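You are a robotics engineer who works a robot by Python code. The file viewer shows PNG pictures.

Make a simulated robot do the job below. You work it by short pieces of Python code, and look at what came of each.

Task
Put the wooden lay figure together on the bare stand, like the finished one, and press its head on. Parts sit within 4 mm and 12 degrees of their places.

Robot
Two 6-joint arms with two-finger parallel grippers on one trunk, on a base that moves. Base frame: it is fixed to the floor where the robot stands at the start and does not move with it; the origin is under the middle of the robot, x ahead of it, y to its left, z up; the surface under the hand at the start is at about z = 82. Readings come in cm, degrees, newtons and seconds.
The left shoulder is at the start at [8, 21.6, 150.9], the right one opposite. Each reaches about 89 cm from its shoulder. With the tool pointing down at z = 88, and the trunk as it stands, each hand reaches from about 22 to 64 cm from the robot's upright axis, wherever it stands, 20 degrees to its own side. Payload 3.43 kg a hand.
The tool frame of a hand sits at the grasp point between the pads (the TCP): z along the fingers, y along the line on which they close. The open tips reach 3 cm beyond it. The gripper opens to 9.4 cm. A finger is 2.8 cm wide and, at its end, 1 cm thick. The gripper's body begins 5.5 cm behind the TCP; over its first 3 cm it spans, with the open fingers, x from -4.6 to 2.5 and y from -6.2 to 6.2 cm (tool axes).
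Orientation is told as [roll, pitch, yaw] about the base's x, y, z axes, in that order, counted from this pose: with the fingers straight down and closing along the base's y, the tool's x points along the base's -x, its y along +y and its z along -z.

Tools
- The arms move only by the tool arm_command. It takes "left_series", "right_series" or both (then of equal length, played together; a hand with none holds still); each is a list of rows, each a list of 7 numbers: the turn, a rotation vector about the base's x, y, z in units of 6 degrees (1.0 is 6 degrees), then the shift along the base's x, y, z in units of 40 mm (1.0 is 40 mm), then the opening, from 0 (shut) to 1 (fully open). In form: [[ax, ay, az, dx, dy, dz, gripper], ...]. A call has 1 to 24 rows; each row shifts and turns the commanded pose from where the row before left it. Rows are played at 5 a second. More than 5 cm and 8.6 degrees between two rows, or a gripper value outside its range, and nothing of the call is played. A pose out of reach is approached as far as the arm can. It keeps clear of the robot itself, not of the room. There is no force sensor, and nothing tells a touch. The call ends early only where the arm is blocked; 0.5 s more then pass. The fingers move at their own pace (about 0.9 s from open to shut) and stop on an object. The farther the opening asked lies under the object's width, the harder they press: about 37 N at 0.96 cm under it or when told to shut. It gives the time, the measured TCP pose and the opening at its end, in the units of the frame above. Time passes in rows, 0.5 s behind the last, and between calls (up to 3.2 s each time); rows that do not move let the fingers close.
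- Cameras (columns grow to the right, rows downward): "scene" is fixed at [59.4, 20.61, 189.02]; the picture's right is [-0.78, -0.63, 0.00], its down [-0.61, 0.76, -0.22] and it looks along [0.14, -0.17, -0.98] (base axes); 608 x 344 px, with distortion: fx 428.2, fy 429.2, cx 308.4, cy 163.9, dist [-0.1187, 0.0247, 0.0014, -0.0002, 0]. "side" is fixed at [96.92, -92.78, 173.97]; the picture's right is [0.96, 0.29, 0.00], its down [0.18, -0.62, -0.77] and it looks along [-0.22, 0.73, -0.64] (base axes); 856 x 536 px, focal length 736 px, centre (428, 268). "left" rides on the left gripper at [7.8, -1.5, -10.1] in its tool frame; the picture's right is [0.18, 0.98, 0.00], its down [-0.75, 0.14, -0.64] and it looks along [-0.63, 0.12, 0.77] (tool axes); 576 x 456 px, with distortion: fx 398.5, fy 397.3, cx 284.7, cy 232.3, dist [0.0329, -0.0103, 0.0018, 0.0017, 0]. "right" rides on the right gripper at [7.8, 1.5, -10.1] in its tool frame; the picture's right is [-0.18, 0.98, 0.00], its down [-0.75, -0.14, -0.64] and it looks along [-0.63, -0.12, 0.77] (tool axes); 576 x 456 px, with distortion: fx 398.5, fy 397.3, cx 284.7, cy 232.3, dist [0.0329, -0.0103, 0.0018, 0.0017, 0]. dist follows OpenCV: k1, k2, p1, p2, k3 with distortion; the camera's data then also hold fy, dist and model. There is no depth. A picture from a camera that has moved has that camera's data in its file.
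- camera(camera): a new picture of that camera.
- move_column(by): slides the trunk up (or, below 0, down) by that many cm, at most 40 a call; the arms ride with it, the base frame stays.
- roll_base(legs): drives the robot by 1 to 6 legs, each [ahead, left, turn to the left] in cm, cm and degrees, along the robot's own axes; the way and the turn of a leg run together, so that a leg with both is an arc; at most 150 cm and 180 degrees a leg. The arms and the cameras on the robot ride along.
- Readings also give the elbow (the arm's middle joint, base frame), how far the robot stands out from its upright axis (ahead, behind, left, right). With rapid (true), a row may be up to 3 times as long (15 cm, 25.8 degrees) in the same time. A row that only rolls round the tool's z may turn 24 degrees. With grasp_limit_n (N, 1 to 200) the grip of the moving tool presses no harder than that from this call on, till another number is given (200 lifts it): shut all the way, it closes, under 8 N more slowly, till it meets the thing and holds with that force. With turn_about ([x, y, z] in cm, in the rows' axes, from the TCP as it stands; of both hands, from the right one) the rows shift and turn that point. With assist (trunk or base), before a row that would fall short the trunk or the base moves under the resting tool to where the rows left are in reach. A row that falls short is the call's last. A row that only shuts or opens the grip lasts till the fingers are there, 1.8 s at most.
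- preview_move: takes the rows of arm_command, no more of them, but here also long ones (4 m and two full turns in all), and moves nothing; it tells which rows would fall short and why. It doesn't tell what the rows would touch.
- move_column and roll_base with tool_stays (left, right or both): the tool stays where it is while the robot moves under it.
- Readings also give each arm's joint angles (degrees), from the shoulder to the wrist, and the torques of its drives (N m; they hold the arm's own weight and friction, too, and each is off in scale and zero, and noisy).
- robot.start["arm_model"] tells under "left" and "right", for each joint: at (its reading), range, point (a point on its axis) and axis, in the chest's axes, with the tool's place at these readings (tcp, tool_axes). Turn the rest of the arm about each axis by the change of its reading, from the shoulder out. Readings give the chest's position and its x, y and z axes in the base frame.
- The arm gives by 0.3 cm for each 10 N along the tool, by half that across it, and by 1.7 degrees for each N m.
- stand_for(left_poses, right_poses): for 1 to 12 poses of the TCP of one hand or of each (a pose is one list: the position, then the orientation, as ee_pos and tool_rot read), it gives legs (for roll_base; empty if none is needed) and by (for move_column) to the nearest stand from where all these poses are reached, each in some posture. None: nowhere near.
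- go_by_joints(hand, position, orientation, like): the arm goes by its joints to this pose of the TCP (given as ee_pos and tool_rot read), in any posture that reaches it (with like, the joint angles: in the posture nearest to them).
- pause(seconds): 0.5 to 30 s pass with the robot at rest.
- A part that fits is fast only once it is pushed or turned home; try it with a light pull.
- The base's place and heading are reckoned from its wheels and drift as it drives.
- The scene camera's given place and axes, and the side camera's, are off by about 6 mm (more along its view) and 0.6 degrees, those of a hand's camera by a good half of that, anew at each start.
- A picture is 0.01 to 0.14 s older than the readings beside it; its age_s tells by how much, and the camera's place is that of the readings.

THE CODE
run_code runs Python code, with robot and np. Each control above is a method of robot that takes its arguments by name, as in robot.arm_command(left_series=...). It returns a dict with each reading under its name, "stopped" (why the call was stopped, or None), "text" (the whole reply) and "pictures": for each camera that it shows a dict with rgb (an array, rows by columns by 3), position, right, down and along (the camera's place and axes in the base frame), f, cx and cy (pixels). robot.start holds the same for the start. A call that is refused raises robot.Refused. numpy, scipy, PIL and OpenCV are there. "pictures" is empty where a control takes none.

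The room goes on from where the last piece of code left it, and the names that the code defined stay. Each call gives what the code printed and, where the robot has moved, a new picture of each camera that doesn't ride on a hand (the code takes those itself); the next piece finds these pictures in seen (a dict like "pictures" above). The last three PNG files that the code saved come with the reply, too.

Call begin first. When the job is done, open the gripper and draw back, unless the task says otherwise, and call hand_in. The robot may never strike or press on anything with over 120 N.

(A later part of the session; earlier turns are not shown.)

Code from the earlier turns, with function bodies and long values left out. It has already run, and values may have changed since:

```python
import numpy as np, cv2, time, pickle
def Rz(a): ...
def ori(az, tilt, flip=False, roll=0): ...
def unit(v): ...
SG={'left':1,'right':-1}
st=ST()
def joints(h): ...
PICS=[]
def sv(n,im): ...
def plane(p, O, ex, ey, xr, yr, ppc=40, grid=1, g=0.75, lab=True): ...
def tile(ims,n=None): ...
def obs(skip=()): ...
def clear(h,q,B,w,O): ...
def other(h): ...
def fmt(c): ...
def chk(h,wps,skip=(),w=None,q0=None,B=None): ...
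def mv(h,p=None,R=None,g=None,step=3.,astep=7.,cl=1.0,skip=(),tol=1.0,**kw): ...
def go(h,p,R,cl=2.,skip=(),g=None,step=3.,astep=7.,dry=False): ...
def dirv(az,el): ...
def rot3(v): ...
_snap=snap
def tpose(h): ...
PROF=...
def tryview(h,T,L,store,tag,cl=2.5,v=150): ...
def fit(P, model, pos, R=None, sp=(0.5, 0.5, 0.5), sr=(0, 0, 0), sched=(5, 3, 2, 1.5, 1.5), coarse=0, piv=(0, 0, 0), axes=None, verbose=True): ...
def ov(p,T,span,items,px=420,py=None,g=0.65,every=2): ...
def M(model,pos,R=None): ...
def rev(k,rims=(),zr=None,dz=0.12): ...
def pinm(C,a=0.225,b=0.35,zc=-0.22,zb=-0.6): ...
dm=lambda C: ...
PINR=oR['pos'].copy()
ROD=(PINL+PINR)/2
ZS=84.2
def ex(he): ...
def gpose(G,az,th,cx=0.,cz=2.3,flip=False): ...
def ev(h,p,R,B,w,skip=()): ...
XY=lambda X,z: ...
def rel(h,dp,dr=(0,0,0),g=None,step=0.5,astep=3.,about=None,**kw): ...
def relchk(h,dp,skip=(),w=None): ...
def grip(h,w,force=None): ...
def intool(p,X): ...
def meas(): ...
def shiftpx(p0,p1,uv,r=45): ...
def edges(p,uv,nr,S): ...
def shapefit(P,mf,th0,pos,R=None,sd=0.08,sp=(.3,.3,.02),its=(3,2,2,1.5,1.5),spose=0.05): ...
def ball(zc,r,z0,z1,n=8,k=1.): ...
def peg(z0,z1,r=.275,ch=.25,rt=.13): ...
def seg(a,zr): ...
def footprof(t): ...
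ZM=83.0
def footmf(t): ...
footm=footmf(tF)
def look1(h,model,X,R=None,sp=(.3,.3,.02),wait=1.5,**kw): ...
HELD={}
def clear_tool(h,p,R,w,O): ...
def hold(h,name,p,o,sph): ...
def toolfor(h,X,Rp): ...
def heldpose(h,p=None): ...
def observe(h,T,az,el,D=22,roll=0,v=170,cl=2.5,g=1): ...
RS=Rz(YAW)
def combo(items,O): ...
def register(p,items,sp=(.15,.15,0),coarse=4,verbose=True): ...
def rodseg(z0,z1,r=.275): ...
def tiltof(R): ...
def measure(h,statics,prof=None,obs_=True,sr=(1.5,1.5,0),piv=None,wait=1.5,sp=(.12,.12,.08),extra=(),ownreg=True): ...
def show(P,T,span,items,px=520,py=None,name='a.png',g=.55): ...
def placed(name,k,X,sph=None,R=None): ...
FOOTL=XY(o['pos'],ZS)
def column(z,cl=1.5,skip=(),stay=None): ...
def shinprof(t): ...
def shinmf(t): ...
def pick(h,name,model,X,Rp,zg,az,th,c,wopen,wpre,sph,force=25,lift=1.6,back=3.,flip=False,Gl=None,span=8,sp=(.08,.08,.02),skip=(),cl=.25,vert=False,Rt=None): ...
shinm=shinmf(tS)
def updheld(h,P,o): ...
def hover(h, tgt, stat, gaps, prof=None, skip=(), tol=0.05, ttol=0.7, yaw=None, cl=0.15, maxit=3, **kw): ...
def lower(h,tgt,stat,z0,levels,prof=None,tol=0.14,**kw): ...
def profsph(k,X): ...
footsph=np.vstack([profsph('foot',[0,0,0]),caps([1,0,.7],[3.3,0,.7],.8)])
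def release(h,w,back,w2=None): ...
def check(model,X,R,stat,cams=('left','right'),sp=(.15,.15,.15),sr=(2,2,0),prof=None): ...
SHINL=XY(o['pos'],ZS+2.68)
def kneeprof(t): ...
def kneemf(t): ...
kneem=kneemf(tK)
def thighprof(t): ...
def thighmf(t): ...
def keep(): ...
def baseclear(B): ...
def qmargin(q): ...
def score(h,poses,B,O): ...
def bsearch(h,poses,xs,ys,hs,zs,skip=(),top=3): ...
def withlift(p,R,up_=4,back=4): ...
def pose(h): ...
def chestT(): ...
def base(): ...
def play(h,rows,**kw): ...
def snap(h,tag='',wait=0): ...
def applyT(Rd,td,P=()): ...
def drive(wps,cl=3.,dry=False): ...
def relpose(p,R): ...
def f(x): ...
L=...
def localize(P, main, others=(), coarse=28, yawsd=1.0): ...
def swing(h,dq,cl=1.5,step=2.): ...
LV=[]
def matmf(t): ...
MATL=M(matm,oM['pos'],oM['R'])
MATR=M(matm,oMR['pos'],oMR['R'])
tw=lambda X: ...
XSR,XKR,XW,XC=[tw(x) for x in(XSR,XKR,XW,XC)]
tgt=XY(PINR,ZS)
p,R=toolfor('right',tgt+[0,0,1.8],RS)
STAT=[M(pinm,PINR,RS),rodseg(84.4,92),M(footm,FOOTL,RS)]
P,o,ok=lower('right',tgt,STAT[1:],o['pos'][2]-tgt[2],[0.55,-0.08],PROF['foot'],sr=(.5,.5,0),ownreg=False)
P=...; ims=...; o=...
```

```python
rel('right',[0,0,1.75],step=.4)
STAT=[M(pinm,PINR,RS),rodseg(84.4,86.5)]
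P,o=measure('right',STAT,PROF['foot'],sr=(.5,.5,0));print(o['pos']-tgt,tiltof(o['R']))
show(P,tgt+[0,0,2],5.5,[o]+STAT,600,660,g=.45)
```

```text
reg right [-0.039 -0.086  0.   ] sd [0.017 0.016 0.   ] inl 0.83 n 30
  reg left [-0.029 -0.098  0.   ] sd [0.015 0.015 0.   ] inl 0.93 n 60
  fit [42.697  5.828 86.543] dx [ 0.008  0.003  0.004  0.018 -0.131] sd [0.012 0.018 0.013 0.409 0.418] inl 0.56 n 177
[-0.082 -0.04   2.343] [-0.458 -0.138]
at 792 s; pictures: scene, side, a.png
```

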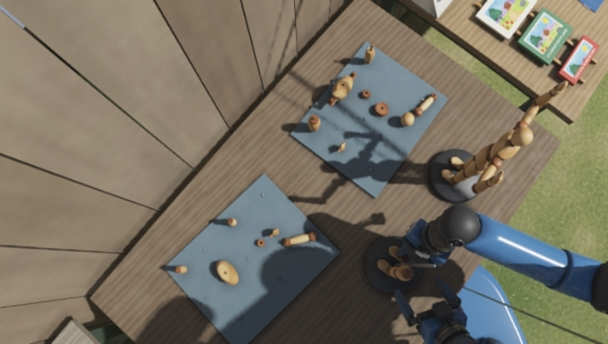

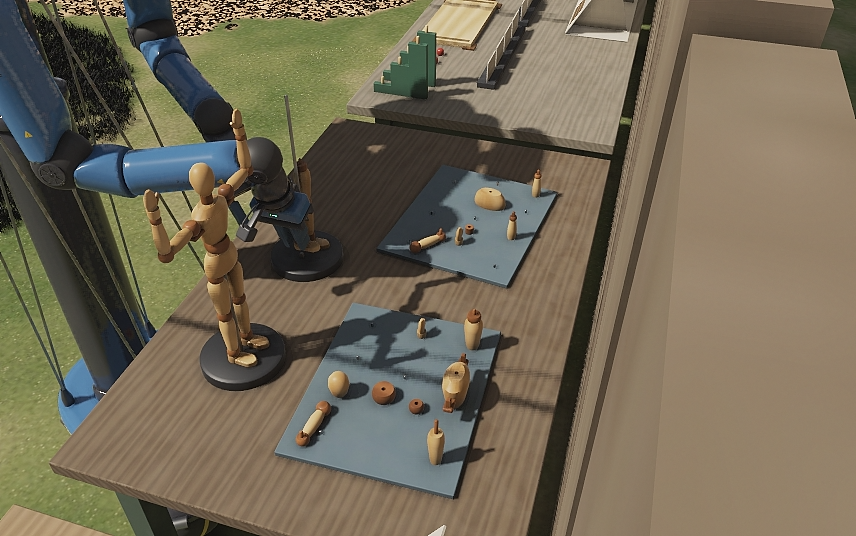

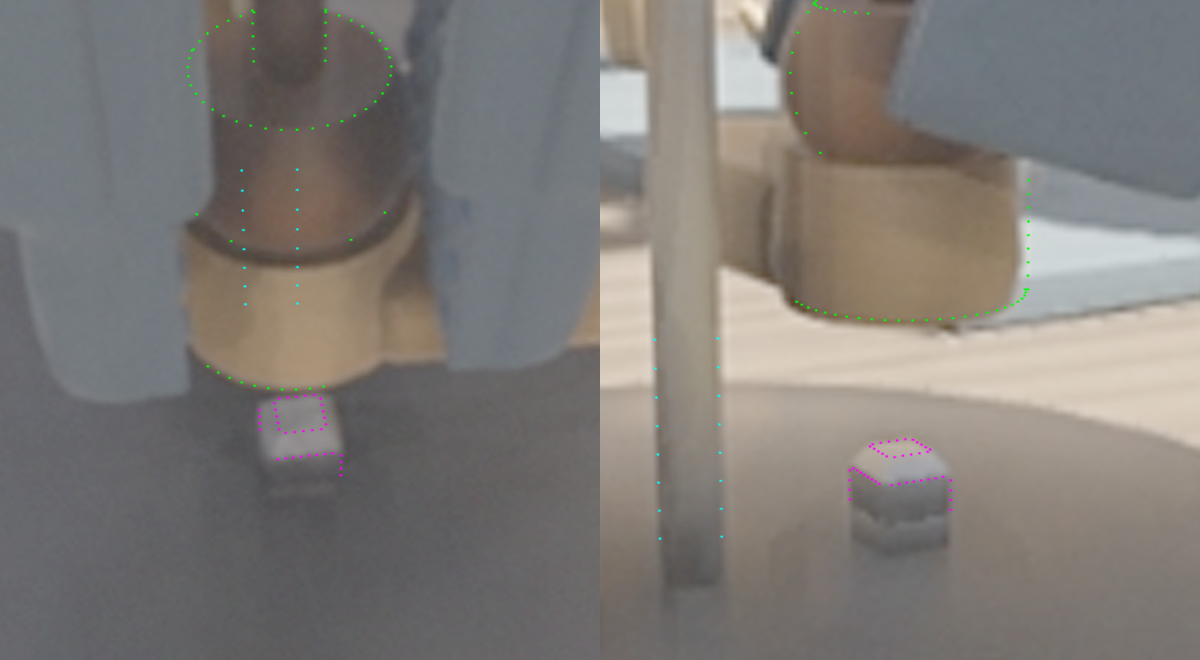

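```python
lib18=r'''
def viewaxes(p,X):
    d=unit(np.array(X)-p['position']);rt=unit(np.cross(d,[0,0,1.]));return np.array([rt,np.cross(d,rt),d]).T
def fit2(P,model,X,Rp,piv,sp=(.15,.15,.1),sr=0.6,zref=None,verbose=True,coarse=5):
    # per view: shift across the ray and roll about it; then combine with the prior
    piv=np.array(piv,float);G=X+Rp@piv;Hp=np.diag(1/np.array(sp,float)**2);gp=np.zeros(3);Hr=np.eye(3)/max(sr,1e-3)**2;gr=np.zeros(3);per=[]
    for p in P:
        A=viewaxes(p,G)
        try: o=fit(p,model,X,Rp,sp=(.2,.2,0),sr=(0,0,sr),axes=A,piv=piv,sched=(2.5,2,1.5,1.5),coarse=coarse,verbose=False)
        except RuntimeError: per.append(None);continue
        per.append(o);k=1 if o['inl']>.4 else 25
        for i in(0,1):
            w=1/(k*(o['sd'][i]**2+(.015 if i==0 else .035)**2));Hp+=w*np.outer(A[:,i],A[:,i]);gp+=w*A[:,i]*o['x'][i]
        if sr>0:
            w=max(1/(o['sd'][5]**2+.15**2)-1/sr**2,0)/k;Hr+=w*np.outer(A[:,2],A[:,2]);gr+=w*A[:,2]*o['x'][5]*min(3,1/max(1e-3,1-(o['sd'][5]/sr)**2))
        if verbose: print('  view',p['cam'],o['x'][[0,1,5]],'inl %.2f n %d'%(o['inl'],o['n']))
    dx=np.linalg.solve(Hp,gp);Hr[2,2]+=1e4;dr=np.linalg.solve(Hr,gr);R=rot3(dr)@Rp
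    return {'model':model,'pos':G+dx-R@piv,'R':R,'per':per}
def measure(h,statics,prof=None,obs_=True,sr=(.5,),wait=1.5,sp=(.2,.2,.1),extra=(),ownreg=True):
    H=HELD[h];P=[snap(h,'pl',wait)]+([snap(other(h),'pl')] if obs_ else []);X,Rp=heldpose(h,P[0])
    for p in P:
        p['occl']=list(extra)+([(prof,X)] if prof is not None else [])
        if p is not P[0] or ownreg:
            try: register(p,statics)
            except RuntimeError as e: print('  no reg',p['cam'])
        p['occl']=list(extra)
    return P,fit2(P,H['model'],X-P[0].get('reg',0),Rp,H.get('piv',(0,0,0)),sp,sr[0])
def check(model,X,R,stat,cams=('left','right'),prof=None,piv=(0,0,1),sr=1.5):
    P=[snap(c,'chk',1.5 if c==cams[0] else 0) for c in cams]
    for p in P:
        p['occl']=[(prof,X)] if prof else []
        try: register(p,stat)
        except RuntimeError: print('no reg')
        p['occl']=[]
    o=fit2(P,model,np.array(X,float),R,piv,(.2,.2,.2),sr);print('placed offset',o['pos']-X,'tilt',tiltof(o['R']));return P,o
'''
exec(lib18)
P,o=measure('right',STAT,PROF['foot']);print(o['pos']-tgt,tiltof(o['R']));updheld('right',P,o)
pl=[p for p in PICS if p['tag']=='chk' and p['cam']=='left'][0]
sv('a.png',tile([plane(P[0],o['pos']+[0,0,.06],RS[:,0],RS[:,1],(-1.5,4.5),(-2,1),90,.5,.45),plane(pl,FOOTL+[0,0,.06],RS[:,0],-RS[:,1],(-1.5,4.5),(-2,1),90,.5,.45)]))
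show(P,tgt+[0,0,3],5.5,[o]+STAT,440,480,g=.45,name='b.png')
```

```text
reg right [-0.042 -0.086  0.   ] sd [0.018 0.016 0.   ] inl 0.80 n 30
  reg left [-0.03  -0.097  0.   ] sd [0.015 0.015 0.   ] inl 0.97 n 60
  view right [ 0.005 -0.006 -0.043] inl 0.68 n 90
  view left [-0.103  0.008  0.042] inl 0.79 n 85
[-0.067  0.051  2.31 ] [-0.45 -0.03]
at 793 s; pictures: scene, side, a.png, b.png
```

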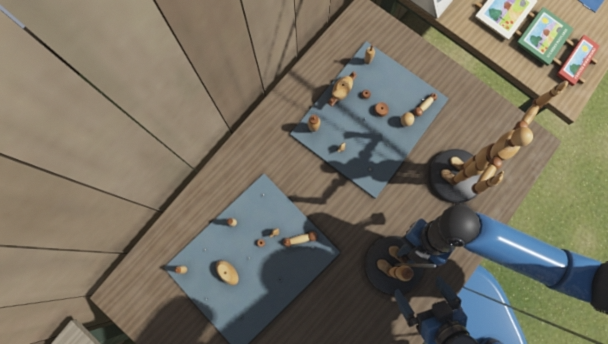

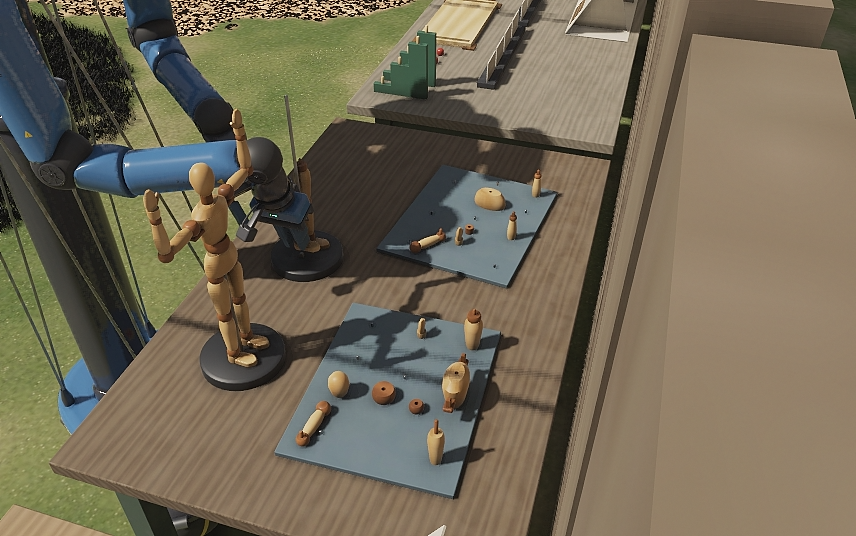

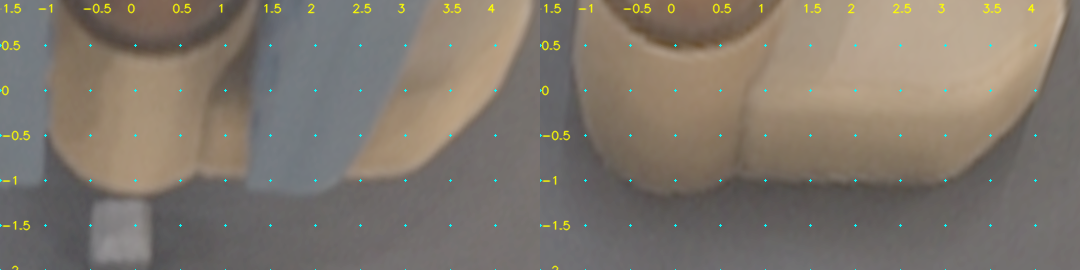

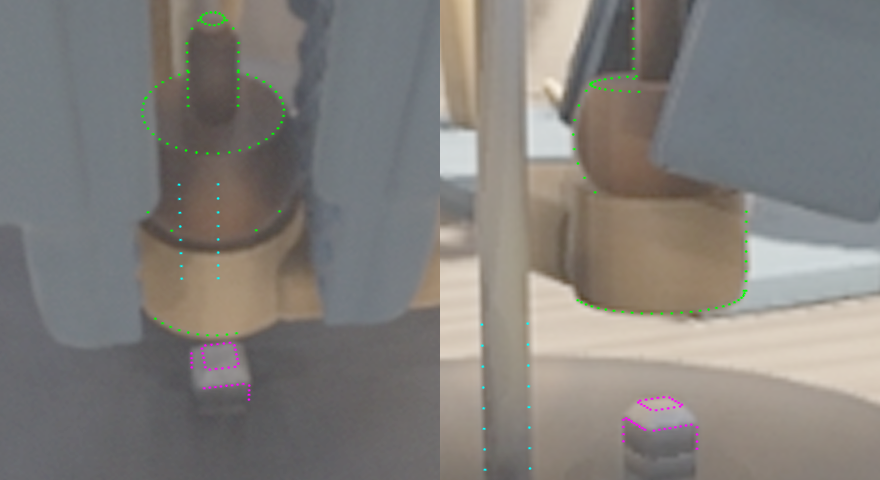

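```python
rel('right',[0.06,-0.04,-0.3],[0,0,-1.0],about=heldpose('right')[0],step=.3)
P,o=measure('right',STAT,PROF['foot']);e=o['pos']-tgt;print(e)
rel('right',[-e[0]*.5,-e[1]*.5,1.15-e[2]],step=.3)
P,o=measure('right',STAT,PROF['foot'],ownreg=False);e=o['pos']-tgt;print(e)
STAT=[rodseg(84.4,92),M(footm,FOOTL,RS)]
P,o,ok=lower('right',tgt,STAT,e[2],[0.45,-0.08],PROF['foot'],ownreg=False,tol=.17)
ims=[ov(p,tgt+[0,0,2],7,[o],400,400,.55) for p in P[1:]]
if ok:
    release('right',3.0,[[0,-0.5,2.3]]);grip('right',5.0)
    P,o=check(footm,tgt,RS,[rodseg(84.4,95),M(footm,FOOTL,RS)],prof=PROF['foot'],piv=(0,0,2))
    ims+=[ov(p,tgt+[0,0,2],8,[o],400,400,.55) for p in P]
sv('a.png',tile(ims))
```

```text
reg right [-0.007 -0.079  0.   ] sd [0.024 0.018 0.   ] inl 0.71 n 24
  reg left [-0.03  -0.092  0.   ] sd [0.015 0.015 0.   ] inl 0.95 n 60
  view right [-0.002  0.039 -0.067] inl 0.68 n 85
  view left [ 0.    -0.044  0.022] inl 0.64 n 86
[-0.075 -0.014  2.012]
  reg left [-0.036 -0.115  0.   ] sd [0.015 0.019 0.   ] inl 0.97 n 40
  view right [-0.004  0.041 -0.096] inl 0.76 n 85
  view left [ 0.057  0.009 -0.016] inl 0.66 n 86
[-0.023  0.03   1.157]
  reg left [-0.017 -0.087  0.   ] sd [0.008 0.012 0.   ] inl 0.63 n 187
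  view right [-0.     0.031  0.001] inl 0.71 n 85
  view left [0.094 0.016 0.012] inl 0.72 n 85
level 0.45 offset [-0.016  0.047  0.578] tilt [-0.394  0.005] slip [ 0.085  0.011 -0.029]
  reg left [-0.02  -0.095  0.   ] sd [0.008 0.013 0.   ] inl 0.60 n 187
  view right [-0.003  0.031  0.021] inl 0.72 n 85
  view left [ 0.023  0.061 -0.065] inl 0.76 n 86
level -0.08 offset [0.002 0.042 0.047] tilt [-0.432 -0.029] slip [0.032 0.008 0.035]
  reg left [-0.018 -0.093  0.   ] sd [0.008 0.013 0.   ] inl 0.61 n 193
  reg right [-0.018 -0.075  0.   ] sd [0.01  0.017 0.   ] inl 0.47 n 144
  view left [-0.039  0.004  0.123] inl 0.79 n 126
  view right [ 0.042 -0.023  0.196] inl 0.82 n 118
placed offset [ 0.039  0.03  -0.006] tilt [0.228 0.187]
at 810 s; pictures: scene, side, a.png
```

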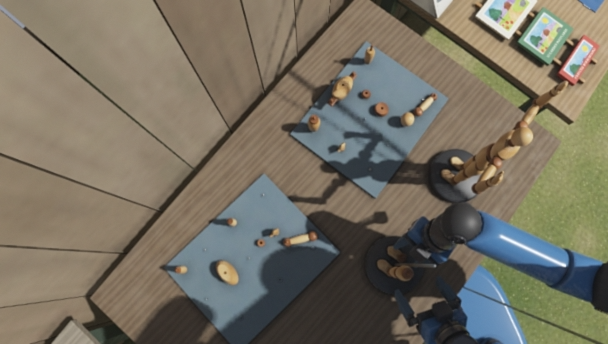

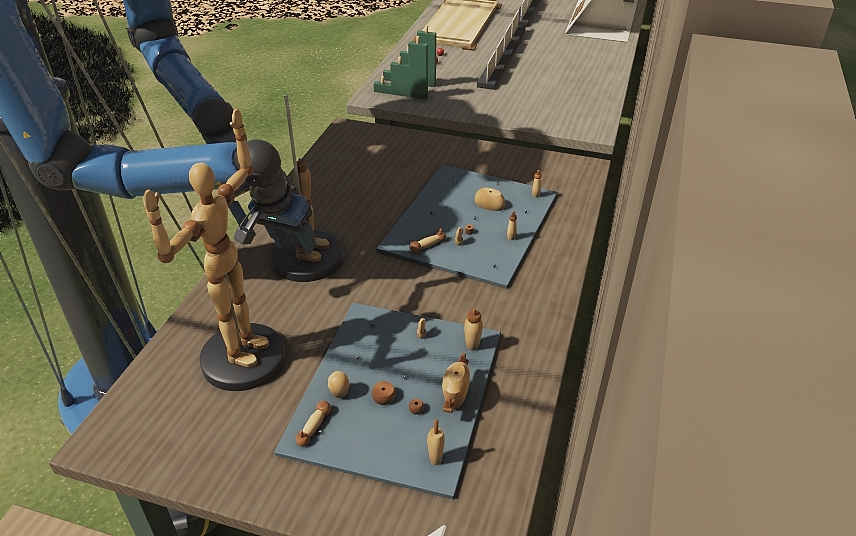

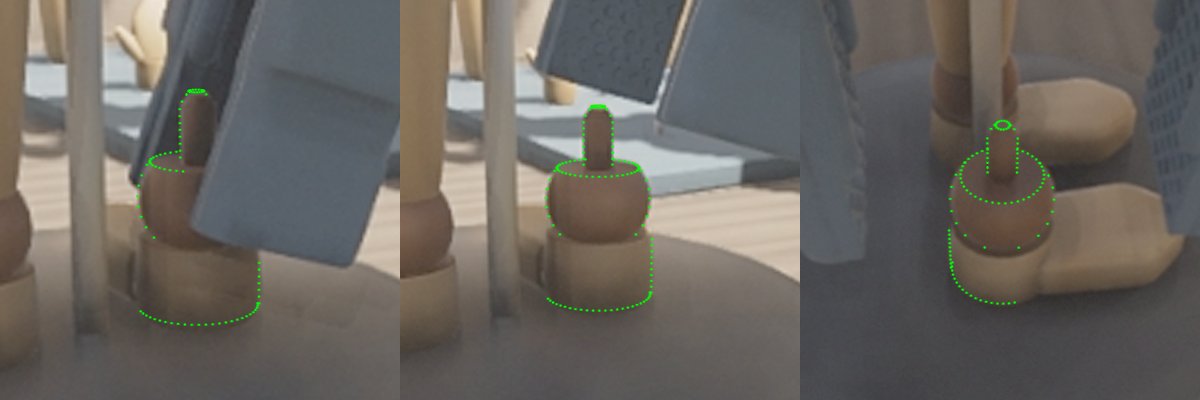

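```python
FOOTR=XY(o['pos'],ZS);placed('footR','foot',FOOTR,footsph,RS)
def parkL(): return go('left',*relpose([12,54,-52],ori(80,0)),cl=3,g=None if 'left' in HELD else 1)
def parkR(th=18,az=-60,z=-47,r=(22,-56)): return go('right',*relpose([r[0],r[1],z],ori(az,th)),cl=3,step=2.5)
print(parkL())
p,R=pose('right');print(mv('right',p+[0,-.2,1.0],cl=0.2,step=.5));print(mv('right',p+[-9,-.4,1.2],cl=0.5,step=1))
column(150);print(parkR());grip('right',9.4)
drive([(-4,10,0),(-4,-38,0),(-4,-38,22)])
def locR(items,T,views=((25,35,0,30),(55,35,0,28))):
    L=[];tryview('right',T,views,L,'loc',4);o=localize(L,items,[MATR],coarse=30);return L
print(go('right',[58,-46,112],ori(30,25),cl=4));column(138)
L=locR([M(shinm,XSR),M(kneem,XKR)],[77,-27,85])
show(L,[74,-25,84],30,[M(shinm,XSR),M(kneem,XKR),MATR],500,330)
```

```text
(array([-0.262, -0.192,  0.   ]), array([-0.099,  0.014, -0.003]))
Traceback (most recent call last):
  File "code91", line 6, in <module>
    p,R=pose('right');print(mv('right',p+[0,-.2,1.0],cl=0.2,step=.5));print(mv('right',p+[-9,-.4,1.2],cl=0.5,step=1))
                            ~~^^^^^^^^^^^^^^^^^^^^^^^^^^^^^^^^^^^^^^
  File "code15", line 10, in mv
    if res[0][0]<cl: raise RuntimeError('clearance '+fmt(res[0]))
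                     ^^^^^^^^^^^^^^^^^^^^^^^^^^^^^^^^^^^^^^^^^^^^
RuntimeError: clearance -0.0 wrist/fig
at 816 s; pictures: scene, side
```

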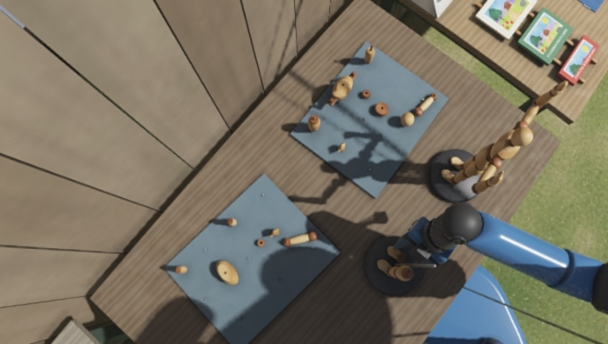

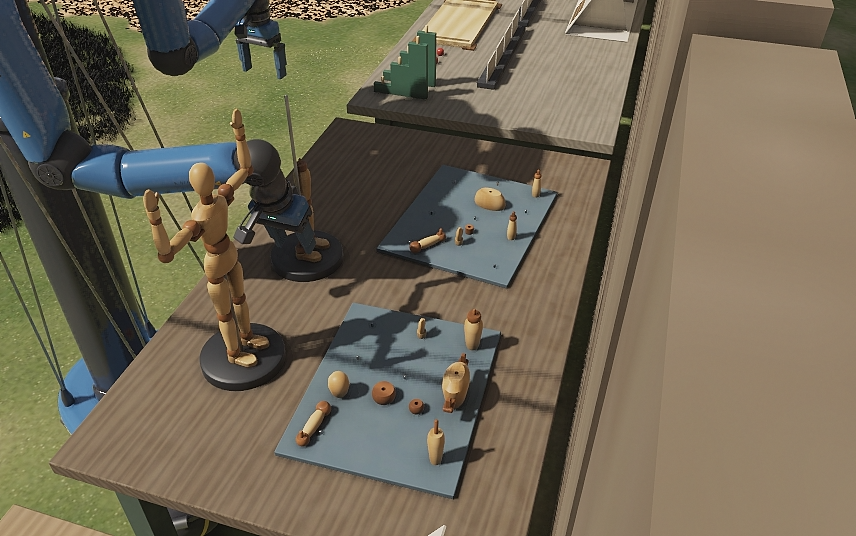

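```python
p,R=pose('right');print(fmt(clear('right',joints('right'),base(),5,obs())),chk('right',[(p+[-.5,.15,0.9],R),(p+[-9,.1,1.2],R)])[0])
print(mv('right',p+[-.5,.15,0.9],cl=0.,step=.5));print(mv('right',p+[-9,.1,1.2],cl=0.1,step=1))
column(150);print(parkR());grip('right',9.4)
drive([(-4,10,0),(-4,-38,0),(-4,-38,22)])
def locR(items,T,views=((25,35,0,30),(55,35,0,28))):
    L=[];tryview('right',T,views,L,'loc',4);o=localize(L,items,[MATR],coarse=30);return L
print(go('right',[58,-46,112],ori(30,25),cl=4));column(138)
L=locR([M(shinm,XSR),M(kneem,XKR)],[77,-27,85])
show(L,[74,-25,84],30,[M(shinm,XSR),M(kneem,XKR),MATR],500,330)
```

```text
0.5 wrist/fig [(np.float64(0.449923719320509), 'wrist', np.str_('fig')), (np.float64(1.0215717318212059), 'tip-', np.str_('footR'))]
(array([0.018, 0.076, 0.02 ]), array([0., 0., 0.]))
(array([-0.18 , -0.176, -0.09 ]), array([0., 0., 0.]))
(array([0.139, 0.017, 0.09 ]), array([-0.035, -0.133,  0.228]))
drive clearance (np.float64(6.615805442071757), 'base', 'legs')
base [ -3.819 -37.818  21.642 149.4  ] []
(array([ 0.309,  0.135, -0.05 ]), array([-0.207, -0.004, -0.211]))
  coarse [ 0.458 -0.244] inl 0.76 n 333
  coarse [ 0.558 -0.141] inl 0.80 n 334
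  tri z err 0.09192465829988805
  yaw 0.1686289112765668 inl 0.60 n 201
drift [ 0.484 -0.327  0.   ] yaw -0.2888342197062268 inl 0.70 sd [0.012 0.007 0.09 ]
at 849 s; pictures: scene, side, a.png
```

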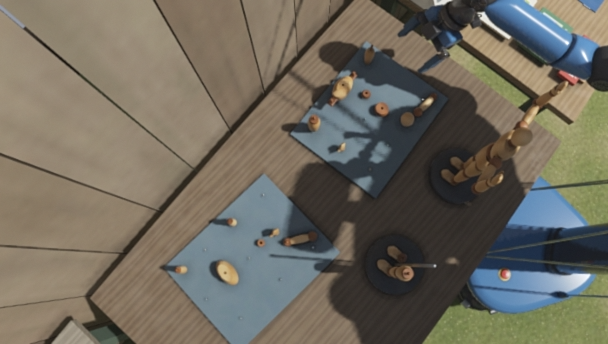

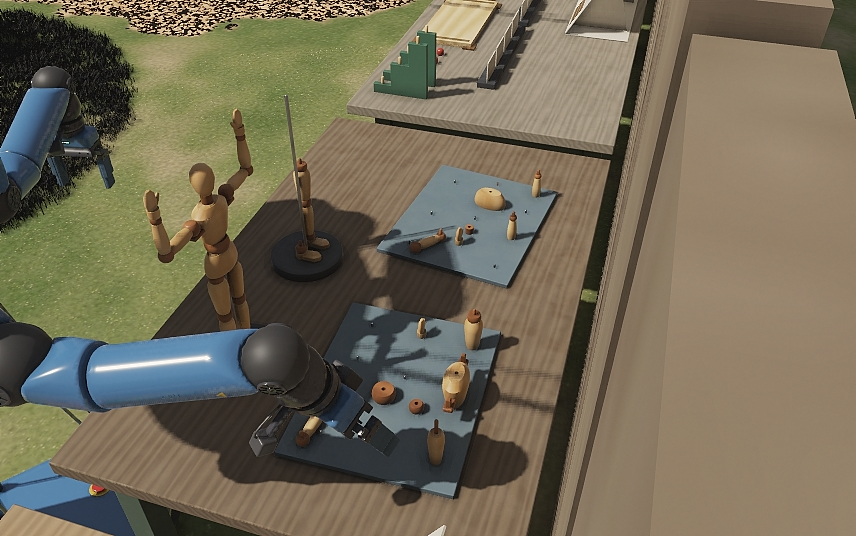

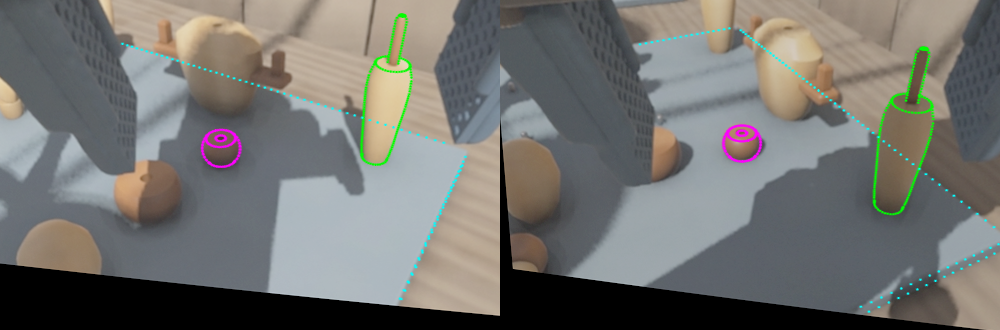

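```python
XSR=XY(fit(L,shinm,XSR,sp=(.1,.1,.02),sched=(2,1.5))['pos'],ZM)
B=base();B[3]=128
for az in (0,20,40,60):
    p,R=gpose(XKR+[0,0,.78],az,22,.8,2.56);p2,R2=gpose(XSR+[0,0,11],az,22,.8,2.56)
    print(az,[fmt(c) for c in sorted(c for c in clear_tool('right',p,R,4.2,obs(['kneeR'])) if c[2]!='table')[:2]],(ev('right',p,R,B,4,['kneeR']) or [0])[::2],ev('right',p2,R2,B,3,['kneeR','shinR']))
```

```text
fit [ 80.071 -30.618  83.019] dx [-0.026 -0.01   0.019] sd [0.017 0.011 0.013] inl 0.84 n 391
0 ['0.8 tip+/chest', '1.8 fin+/chest'] (array([ -8.,  61.,   0.,  21., -12., -63.,  34.]), '-1.8 elbow/fig') (array([  0.,  62.,   0.,  38.,  -8., -79.,  22.]), '6.4 tip+/chest', '3.4 elbow/fig')
20 ['1.7 tip+/chest', '2.0 fin+/waist'] (array([ -6.,  55.,   0.,  33.,  -3., -66.,   9.]), '1.1 elbow/fig') (array([  3.,  60.,   0.,  41.,   0., -79.,  -1.]), '6.6 tip+/chest', '5.0 elbow/fig')
40 ['0.9 fin-/chest', '1.0 fin+/waist'] (array([ -4.,  56.,   0.,  31.,   6., -66., -16.]), '2.2 elbow/fig') (array([  5.,  62.,   0.,  37.,   9., -79., -23.]), '6.8 tip+/chest', '6.5 upper/fig')
60 ['0.3 fin-/chest', '0.4 tip-/chest'] [0] (array([  7.,  71.,   0.,  19.,  16., -74., -47.]), '7.0 tip+/chest', '7.3 upper/fig')
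at 849 s; pictures: none, as the robot has not moved
```

```python
for zc in (124,122,120,118):
    B=base();B[3]=zc;p,R=gpose(XKR+[0,0,.78],25,25,.85,2.57);p2,R2=gpose(XSR+[0,0,11],25,25,.85,2.57)
    print(zc,[(ev('right',a_,R,B,4,['kneeR','shinR']) or [0])[::2] for a_ in(p,p+[0,0,4],p2)])
```

```text
124 [(array([ -6.,  51.,   0.,  48.,  -1., -74.,   3.]), '5.5 elbow/fig'), (array([ -6.,  52.,   0.,  54.,  -1., -80.,   2.]), '4.4 elbow/fig'), (array([  3.,  59.,   0.,  51.,   3., -84.,  -6.]), '6.3 elbow/fig')]
122 [(array([ -6.,  51.,   0.,  51.,  -1., -77.,   2.]), '6.7 elbow/fig'), (array([ -6.,  52.,   0.,  56.,  -1., -83.,   2.]), '5.3 elbow/fig'), (array([  3.,  60.,   0.,  52.,   3., -87.,  -6.]), '6.8 elbow/fig')]
120 [(array([ -6.,  52.,   0.,  54.,  -1., -80.,   2.]), '7.5 elbow/fig'), (array([ -6.,  53.,   0.,  57.,  -1., -86.,   2.]), '6.3 elbow/fig'), (array([  3.,  61.,   0.,  53.,   3., -89.,  -6.]), '7.2 elbow/fig')]
118 [(array([ -6.,  52.,   0.,  56.,  -1., -83.,   2.]), '7.4 elbow/fig'), (array([ -6.,  54.,   0.,  59.,  -1., -88.,   2.]), '7.2 elbow/fig'), (array([  3.,  63.,   0.,  53.,   3., -91.,  -6.]), '7.7 elbow/fig')]
at 849 s; pictures: none, as the robot has not moved
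```

```python
print(go('right',[75,-40,108],ori(25,28),cl=3,g=.45))
column(122,cl=2.5)
pick('right','kneeR',kneem,XKR,np.eye(3),0.78,25,25,[.85,0,2.6],3.9,3.1,profsph('knee',[0,0,0]),span=6,cl=.2,lift=1.4,back=3.2,uvec=[-.35,-.16,1])
rel('right',[-1.5,-1.5,1],step=.8)
tgt=XSR+[0,0,6.61];STAT=[M(rev(PROF['shin'],[(6.614,.952),(9.42,.13)],(2,10)),XSR)]
VS=[]
for az,bk in ((55,4),(0,4),(25,3)):
    p,R=toolfor('right',tgt+[0,0,3.8]-dirv(az,0)*bk,Rz(az-25));go('right',p,R,cl=1.5,step=2,astep=5)
    VS.append(snap('right','shin',1.5));VS[-1]['occl']=[(PROF['knee'],heldpose('right',VS[-1])[0])]
o=fit(VS,STAT[0]['model'],XSR,sp=(.15,.15,.02),sched=(3,2,1.5));XSR=XY(o['pos'],ZM)
show(VS,XSR+[0,0,8],9,[o],330,400,name='b.png')
```

```text
(array([ 0.108, -0.04 , -0.21 ]), array([ 0.114,  0.384, -0.097]))
grasp clearance 0.2 tip+/table
  L-c [0.217 0.01  3.232] inl 0.84 [-0.061  0.003 -0.007]
  L-c [0.095 0.134 0.665] inl 0.78 [-0.04  -0.027 -0.001]
  L-c [ 0.005 -0.034  0.097] inl 0.75 [-0.02   0.023  0.002]
  closed w 2.29 in tool [ 0.789 -0.006  2.711] tilt [ 0.248 -0.346] inl 0.70
  lifted w 2.29 in tool [0.784 0.003 2.709] tilt [ 0.667 -0.217] inl 0.83
  fit [ 80.098 -30.566  82.993] dx [ 0.027  0.052 -0.007] sd [0.013 0.008 0.016] inl 0.73 n 265
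at 886 s; pictures: scene, side, a.png, b.png
```

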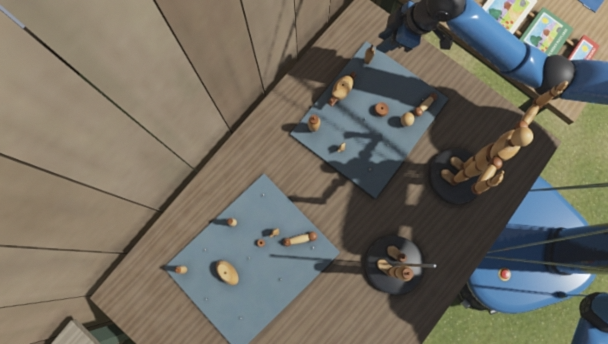

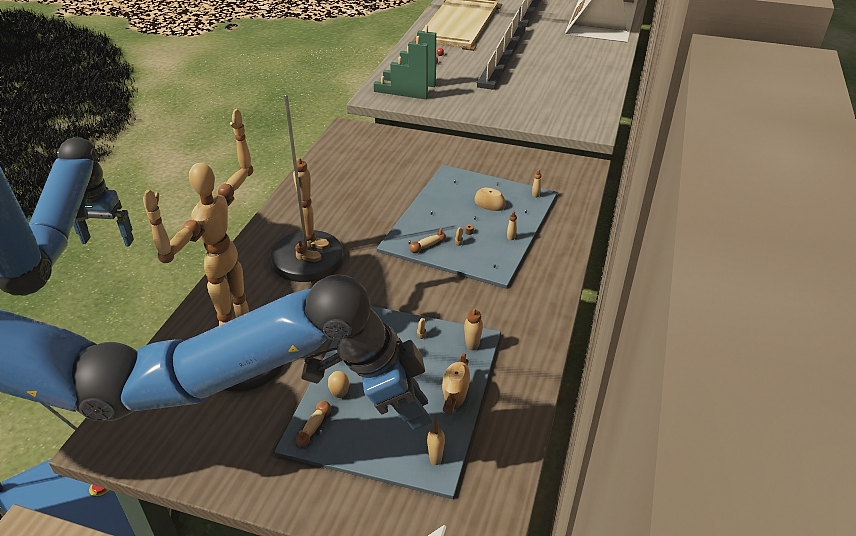

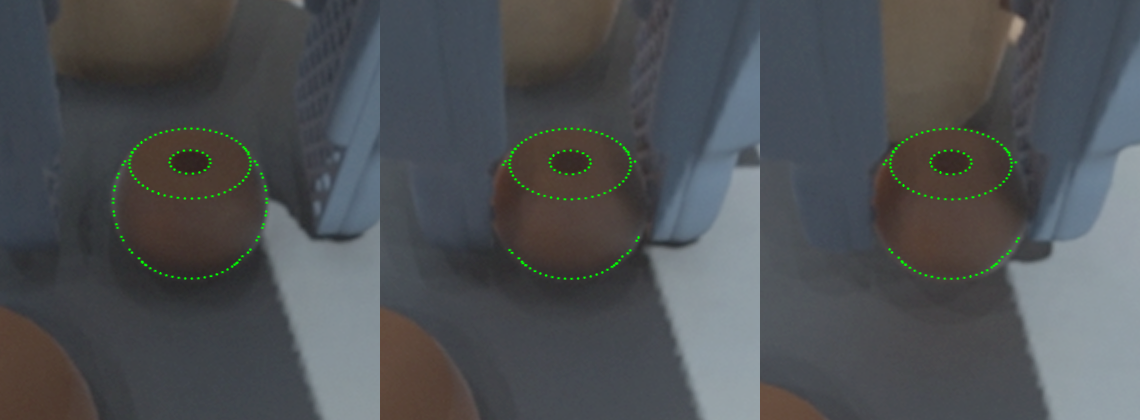

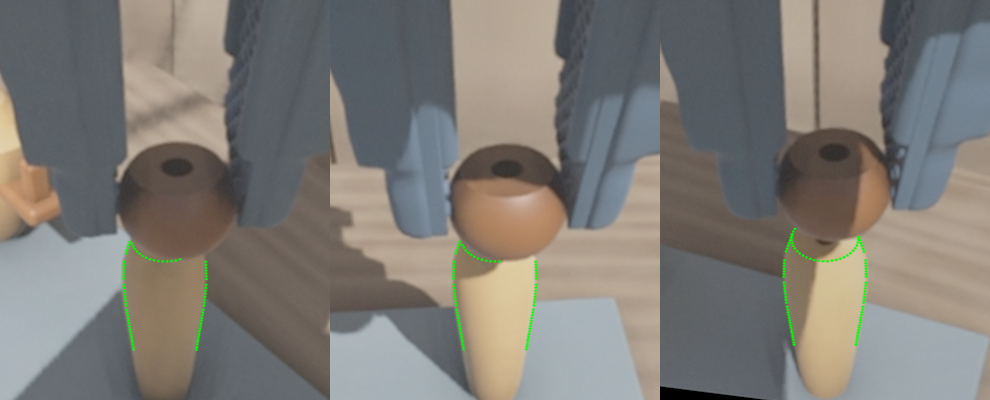

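```python
def snapfix(c):
    p=_snap(c,'fix');p['tools']=[(h,*tpose(h),st.r[h+'_gripper_width']) for h in SG];p['position']=np.array(p['position'],float)+FIXOFF.get(c,0);return p
FIXOFF={}
ps=snapfix('side');X0=np.array(ps['position']);register(ps,[M(shinm,XSR)],sp=(1,1,0),coarse=10);FIXOFF['side']=ps['position']-X0
src=lib18.replace("([snap(other(h),'pl')] if obs_ else [])","([snapfix(obs_)] if isinstance(obs_,str) else [snap(other(h),'pl')] if obs_ else [])");exec(src);lib18=src
tgt=XSR+[0,0,6.61];STAT=[M(rev(PROF['shin'],[(6.614,.952),(9.42,.13)],(0.5,10)),XSR)]
p,R=toolfor('right',tgt+[0,0,3.5],np.eye(3));print(mv('right',p,R,cl=.2,step=.6))
P,o=hover('right',tgt,STAT,[3.1],PROF['knee'],obs_='side',sr=(.3,),maxit=2,sp=(.08,.08,.06))
show(P,tgt+[0,0,2.2],7,[o]+STAT,480,560)
```

```text
reg side [-0.555 -0.071  0.   ] sd [0.017 0.036 0.   ] inl 0.92 n 178
(array([0.081, 0.026, 0.088]), array([ 0.09 ,  0.096, -0.207]))
  reg right [0.019 0.062 0.   ] sd [0.006 0.011 0.   ] inl 0.86 n 146
  reg side [-0.008 -0.013  0.   ] sd [0.017 0.037 0.   ] inl 0.92 n 163
  view right [ 0.     0.007 -0.025] inl 0.87 n 114
offset [0.089 0.06  3.611] tilt [0.091 0.138] yaw err 0.0
  reg right [0.036 0.068 0.   ] sd [0.006 0.01  0.   ] inl 0.89 n 142
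  reg side [-0.011 -0.002  0.   ] sd [0.018 0.04  0.   ] inl 0.95 n 149
  view right [-0.002  0.001 -0.024] inl 0.81 n 114
offset [0.032 0.047 3.16 ] tilt [0.1   0.183] yaw err 0.0
  reg right [-0.027  0.053  0.   ] sd [0.006 0.011 0.   ] inl 0.88 n 142
  reg side [-0.01  -0.003  0.   ] sd [0.018 0.041 0.   ] inl 0.97 n 144
  view right [ 0.     0.001 -0.04 ] inl 0.82 n 113
offset [0.017 0.021 3.067] tilt [0.123 0.14 ] yaw err 0.0
at 894 s; pictures: scene, side, a.png
```

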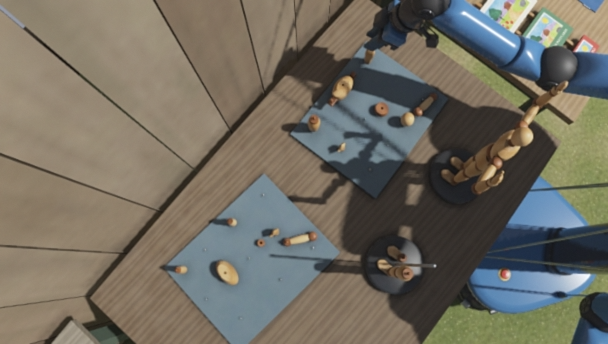

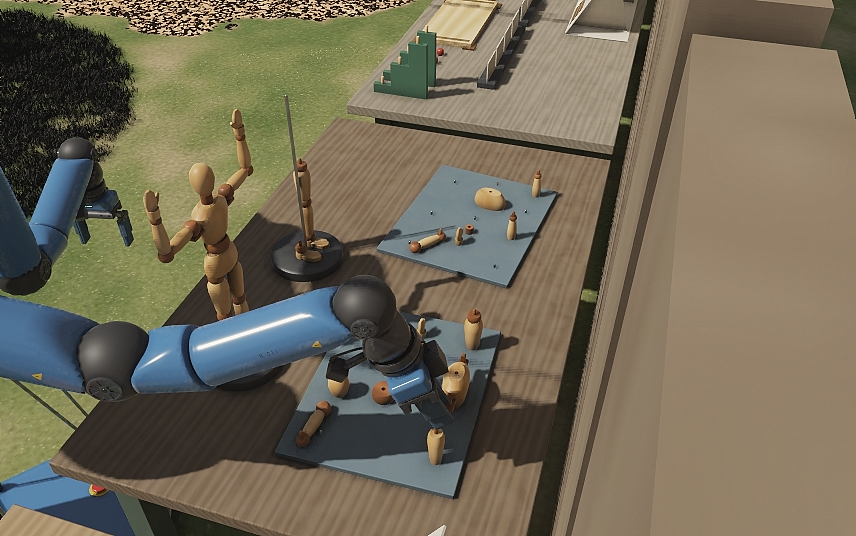

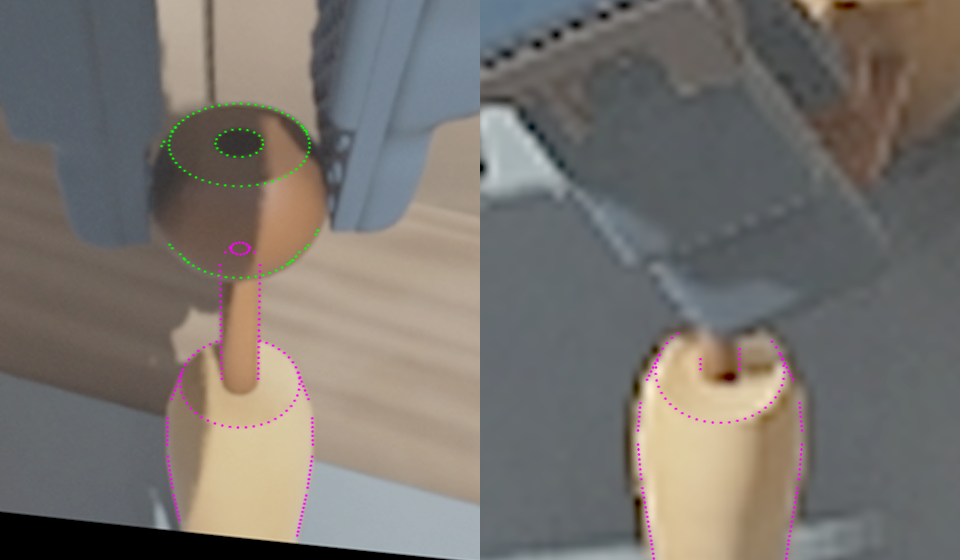

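```python
P,o,ok=lower('right',tgt,STAT,o['pos'][2]-tgt[2],[2.5,2.0,1.0,0.05],PROF['knee'],obs_=False,sr=(.3,),sp=(.08,.08,.06),tol=.17)
ims=[ov(P[0],tgt+[0,0,1],7,[o]+STAT,400,440,.55)]
if ok:
    release('right',3.3,[[-1.2,-.56,2.2],[-2,-1,0]],5)
    a=snap('right','chk',1.5);ims.append(ov(a,tgt,8,[M(kneem,tgt)],400,440,.55))
sv('a.png',tile(ims))
```

```text
reg right [-0.024  0.102  0.   ] sd [0.006 0.01  0.   ] inl 0.86 n 145
  view right [-0.002  0.001 -0.045] inl 0.85 n 113
level 2.5 offset [-0.016  0.048  2.537] tilt [0.075 0.14 ] slip [0.    0.002 0.   ]
  reg right [-0.     0.113  0.   ] sd [0.006 0.01  0.   ] inl 0.90 n 143
  view right [-0.002 -0.001 -0.029] inl 0.84 n 114
level 2.0 offset [0.046 0.036 2.136] tilt [0.077 0.094] slip [-0.001  0.002 -0.   ]
  reg right [-0.012  0.147  0.   ] sd [0.006 0.01  0.   ] inl 0.80 n 151
  view right [-0.003  0.003 -0.021] inl 0.68 n 113
level 1.0 offset [0.006 0.004 1.171] tilt [0.115 0.107] slip [0.002 0.003 0.001]
JAM?
at 903 s; pictures: scene, side, a.png
```

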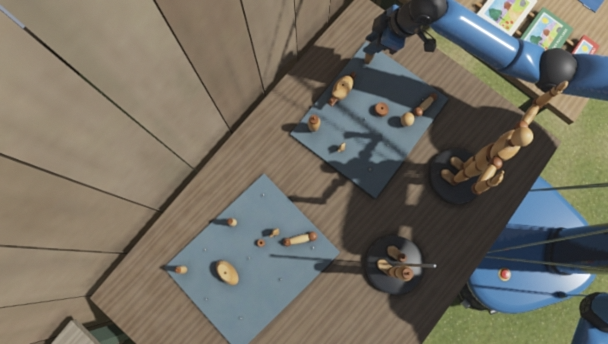

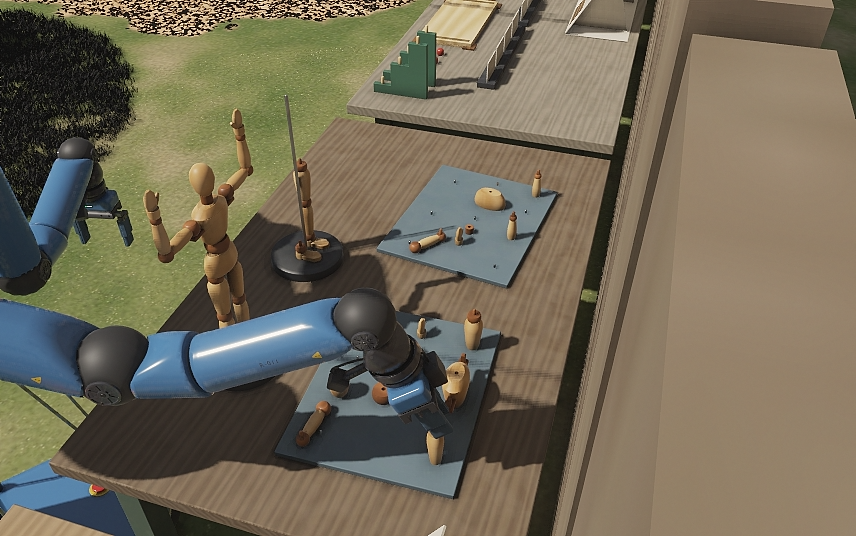

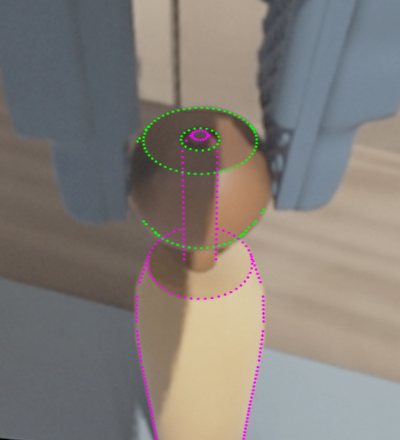

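```python
P,o,ok=lower('right',tgt,STAT,1.1,[0.08],PROF['knee'],obs_=False,sr=(.3,),sp=(.08,.08,.06),tol=.25)
ims=[ov(P[0],tgt+[0,0,1],7,[o],400,440,.55)]
if ok:
    release('right',3.3,[[-1.2,-.56,2.2],[-2,-1,0]],5)
    a=snap('right','chk',1.5);ims.append(ov(a,tgt,8,[M(kneem,tgt)],400,440,.55))
    PROF['shinknee']=PROF['shin'][:8]+[(z+6.615,r) for z,r in PROF['knee']]+peg(8.17,9.42,.288);placed('shinR','shinknee',XSR)
    B=base()
    for az in (20,35,50): print(az,ev('right',*gpose(XSR+[0,0,4.5],az,50,-.4,2.3),B,4.4,['shinR']))
sv('a.png',tile(ims))
```

```text
reg right [0.04 0.11 0.  ] sd [0.007 0.014 0.   ] inl 0.75 n 138
  view right [0.001 0.007 0.022] inl 0.61 n 114
level 0.08 offset [-0.002 -0.036  0.021] tilt [0.129 0.165] slip [ 0.006 -0.001  0.001]
20 (array([  3.,  36.,   0.,  74.,   1., -60.,  -1.]), '2.4 tip+/chest', '3.8 upper/neigh')
35 (array([  7.,  37.,   0.,  71.,  18., -61., -22.]), '2.6 tip+/chest', '3.2 upper/neigh')
50 (array([ 11.,  41.,   0.,  63.,  32., -66., -42.]), '2.7 tip+/table', '3.7 upper/neigh')
at 914 s; pictures: scene, side, a.png
```

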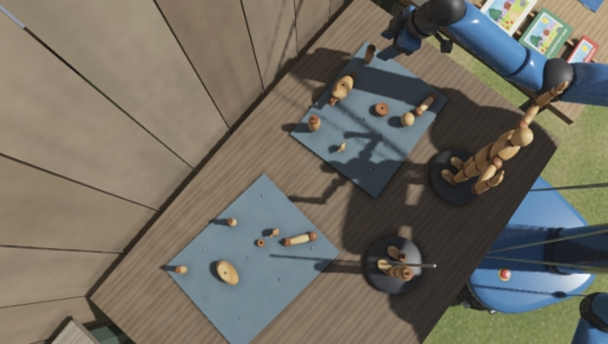

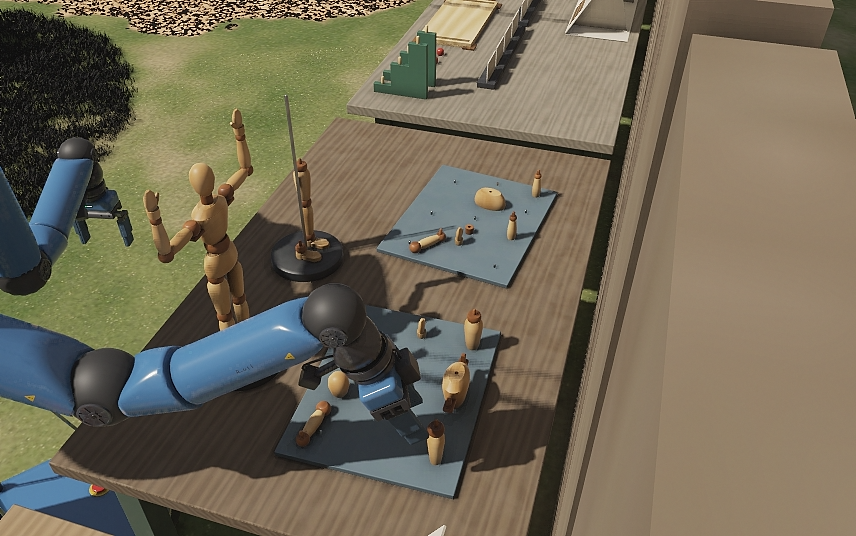

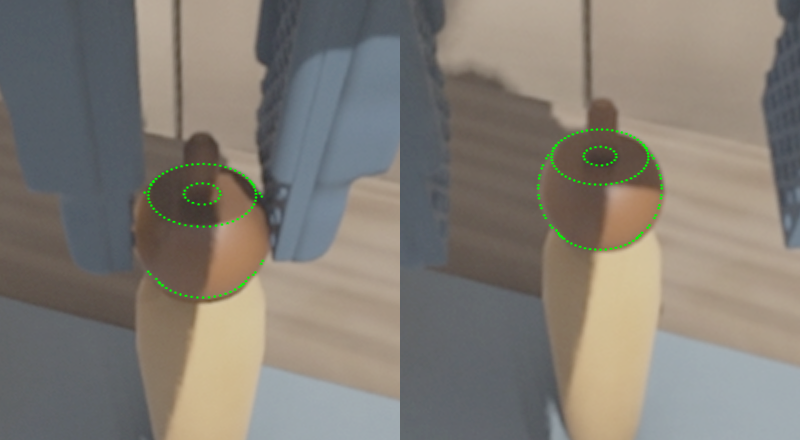

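```python
skm=rev(PROF['shinknee'],[(0,.79),(8.165,.92)],dz=.15)
p,R=pose('right');print(mv('right',p+[-2,-2,0],cl=1.5))
column(128,cl=2.5)
VS=[]
for az in (55,10):
    p,R=gpose(XSR+[0,0,4.6],az,45,-.35,2.3);go('right',p-R[:,2]*5+[0,0,-1],R,cl=1.5,g=.6);VS.append(snap('right','shin',1.5))
XSR=XY(fit(VS,skm,XSR,sp=(.15,.15,.02),sched=(3,2,1.5))['pos'],ZM)
pick('right','shinR',skm,XSR,np.eye(3),4.6,28,50,[-.35,0,2.3],4.4,3.2,profsph('shinknee',[0,0,0]),span=10,sp=(.05,.05,.02))
rel('right',[-2,-4,4],step=1)
column(150,cl=2.5);print(parkR(50,-60,-42,(28,-62)))
def toStand(B=(-2,10,0)):
    b_=base();drive([(b_[0],b_[1],0)]*(abs(b_[2])>3)+[(-4,B[1],0),B])
def locS(main,views=((-50,20,0,28),(-18,22,0,28)),z=90):
    L=[];tryview('left',XY(ROD,z),views,L,'loc',4);localize(L,main,[MATL,MATR]);return L
toStand()
LV=locS([M(rev(PROF['shin'],[],(0.2,6.5)),SHINL),M(footm,FOOTL,RS),M(footm,FOOTR,RS),rodseg(84.5,100)])
show(LV,XY(ROD,88),24,[M(shinm,SHINL),M(footm,FOOTR,RS),MATL,MATR],450,300,name='b.png')
```

```text
(array([-0.158,  0.311,  0.05 ]), array([ 0.043, -0.09 ,  0.   ]))
  fit [ 80.006 -30.605  83.024] dx [-0.093 -0.039  0.024] sd [0.011 0.007 0.01 ] inl 0.73 n 356
grasp clearance 2.5 tip+/chest
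  L-c [-0.02  -0.037  2.903] inl 0.76 [ 0.006 -0.025 -0.015]
  L-c [-0.05   0.119  0.433] inl 0.67 [0.031 0.014 0.002]
  L-c [ 0.092 -0.057  0.042] inl 0.83 [ 0.024  0.003 -0.006]
  L-c [-0.025  0.066  0.089] inl 0.90 [ 0.067 -0.     0.01 ]
  L-c [-0.026 -0.058 -0.007]
  closed w 2.32 in tool [-0.41  -0.032  2.323] tilt [ 0.013 -0.734] inl 0.79
  lifted w 2.32 in tool [-0.412 -0.036  2.32 ] tilt [ 0.23  -0.676] inl 0.80
(array([ 0.021, -0.024,  0.05 ]), array([ 0.09 , -0.198, -0.038]))
Traceback (most recent call last):
  File "code99", line 16, in <module>
    toStand()
    ~~~~~~~^^
  File "code99", line 13, in toStand
    b_=base();drive([(b_[0],b_[1],0)]*(abs(b_[2])>3)+[(-4,B[1],0),B])
                    ~~~~~~~~~~~~~~~~~^^~~~~~~~~~~~~~
TypeError: can't multiply sequence by non-int of type 'numpy.bool'
at 962 s; pictures: scene, side, a.png
```

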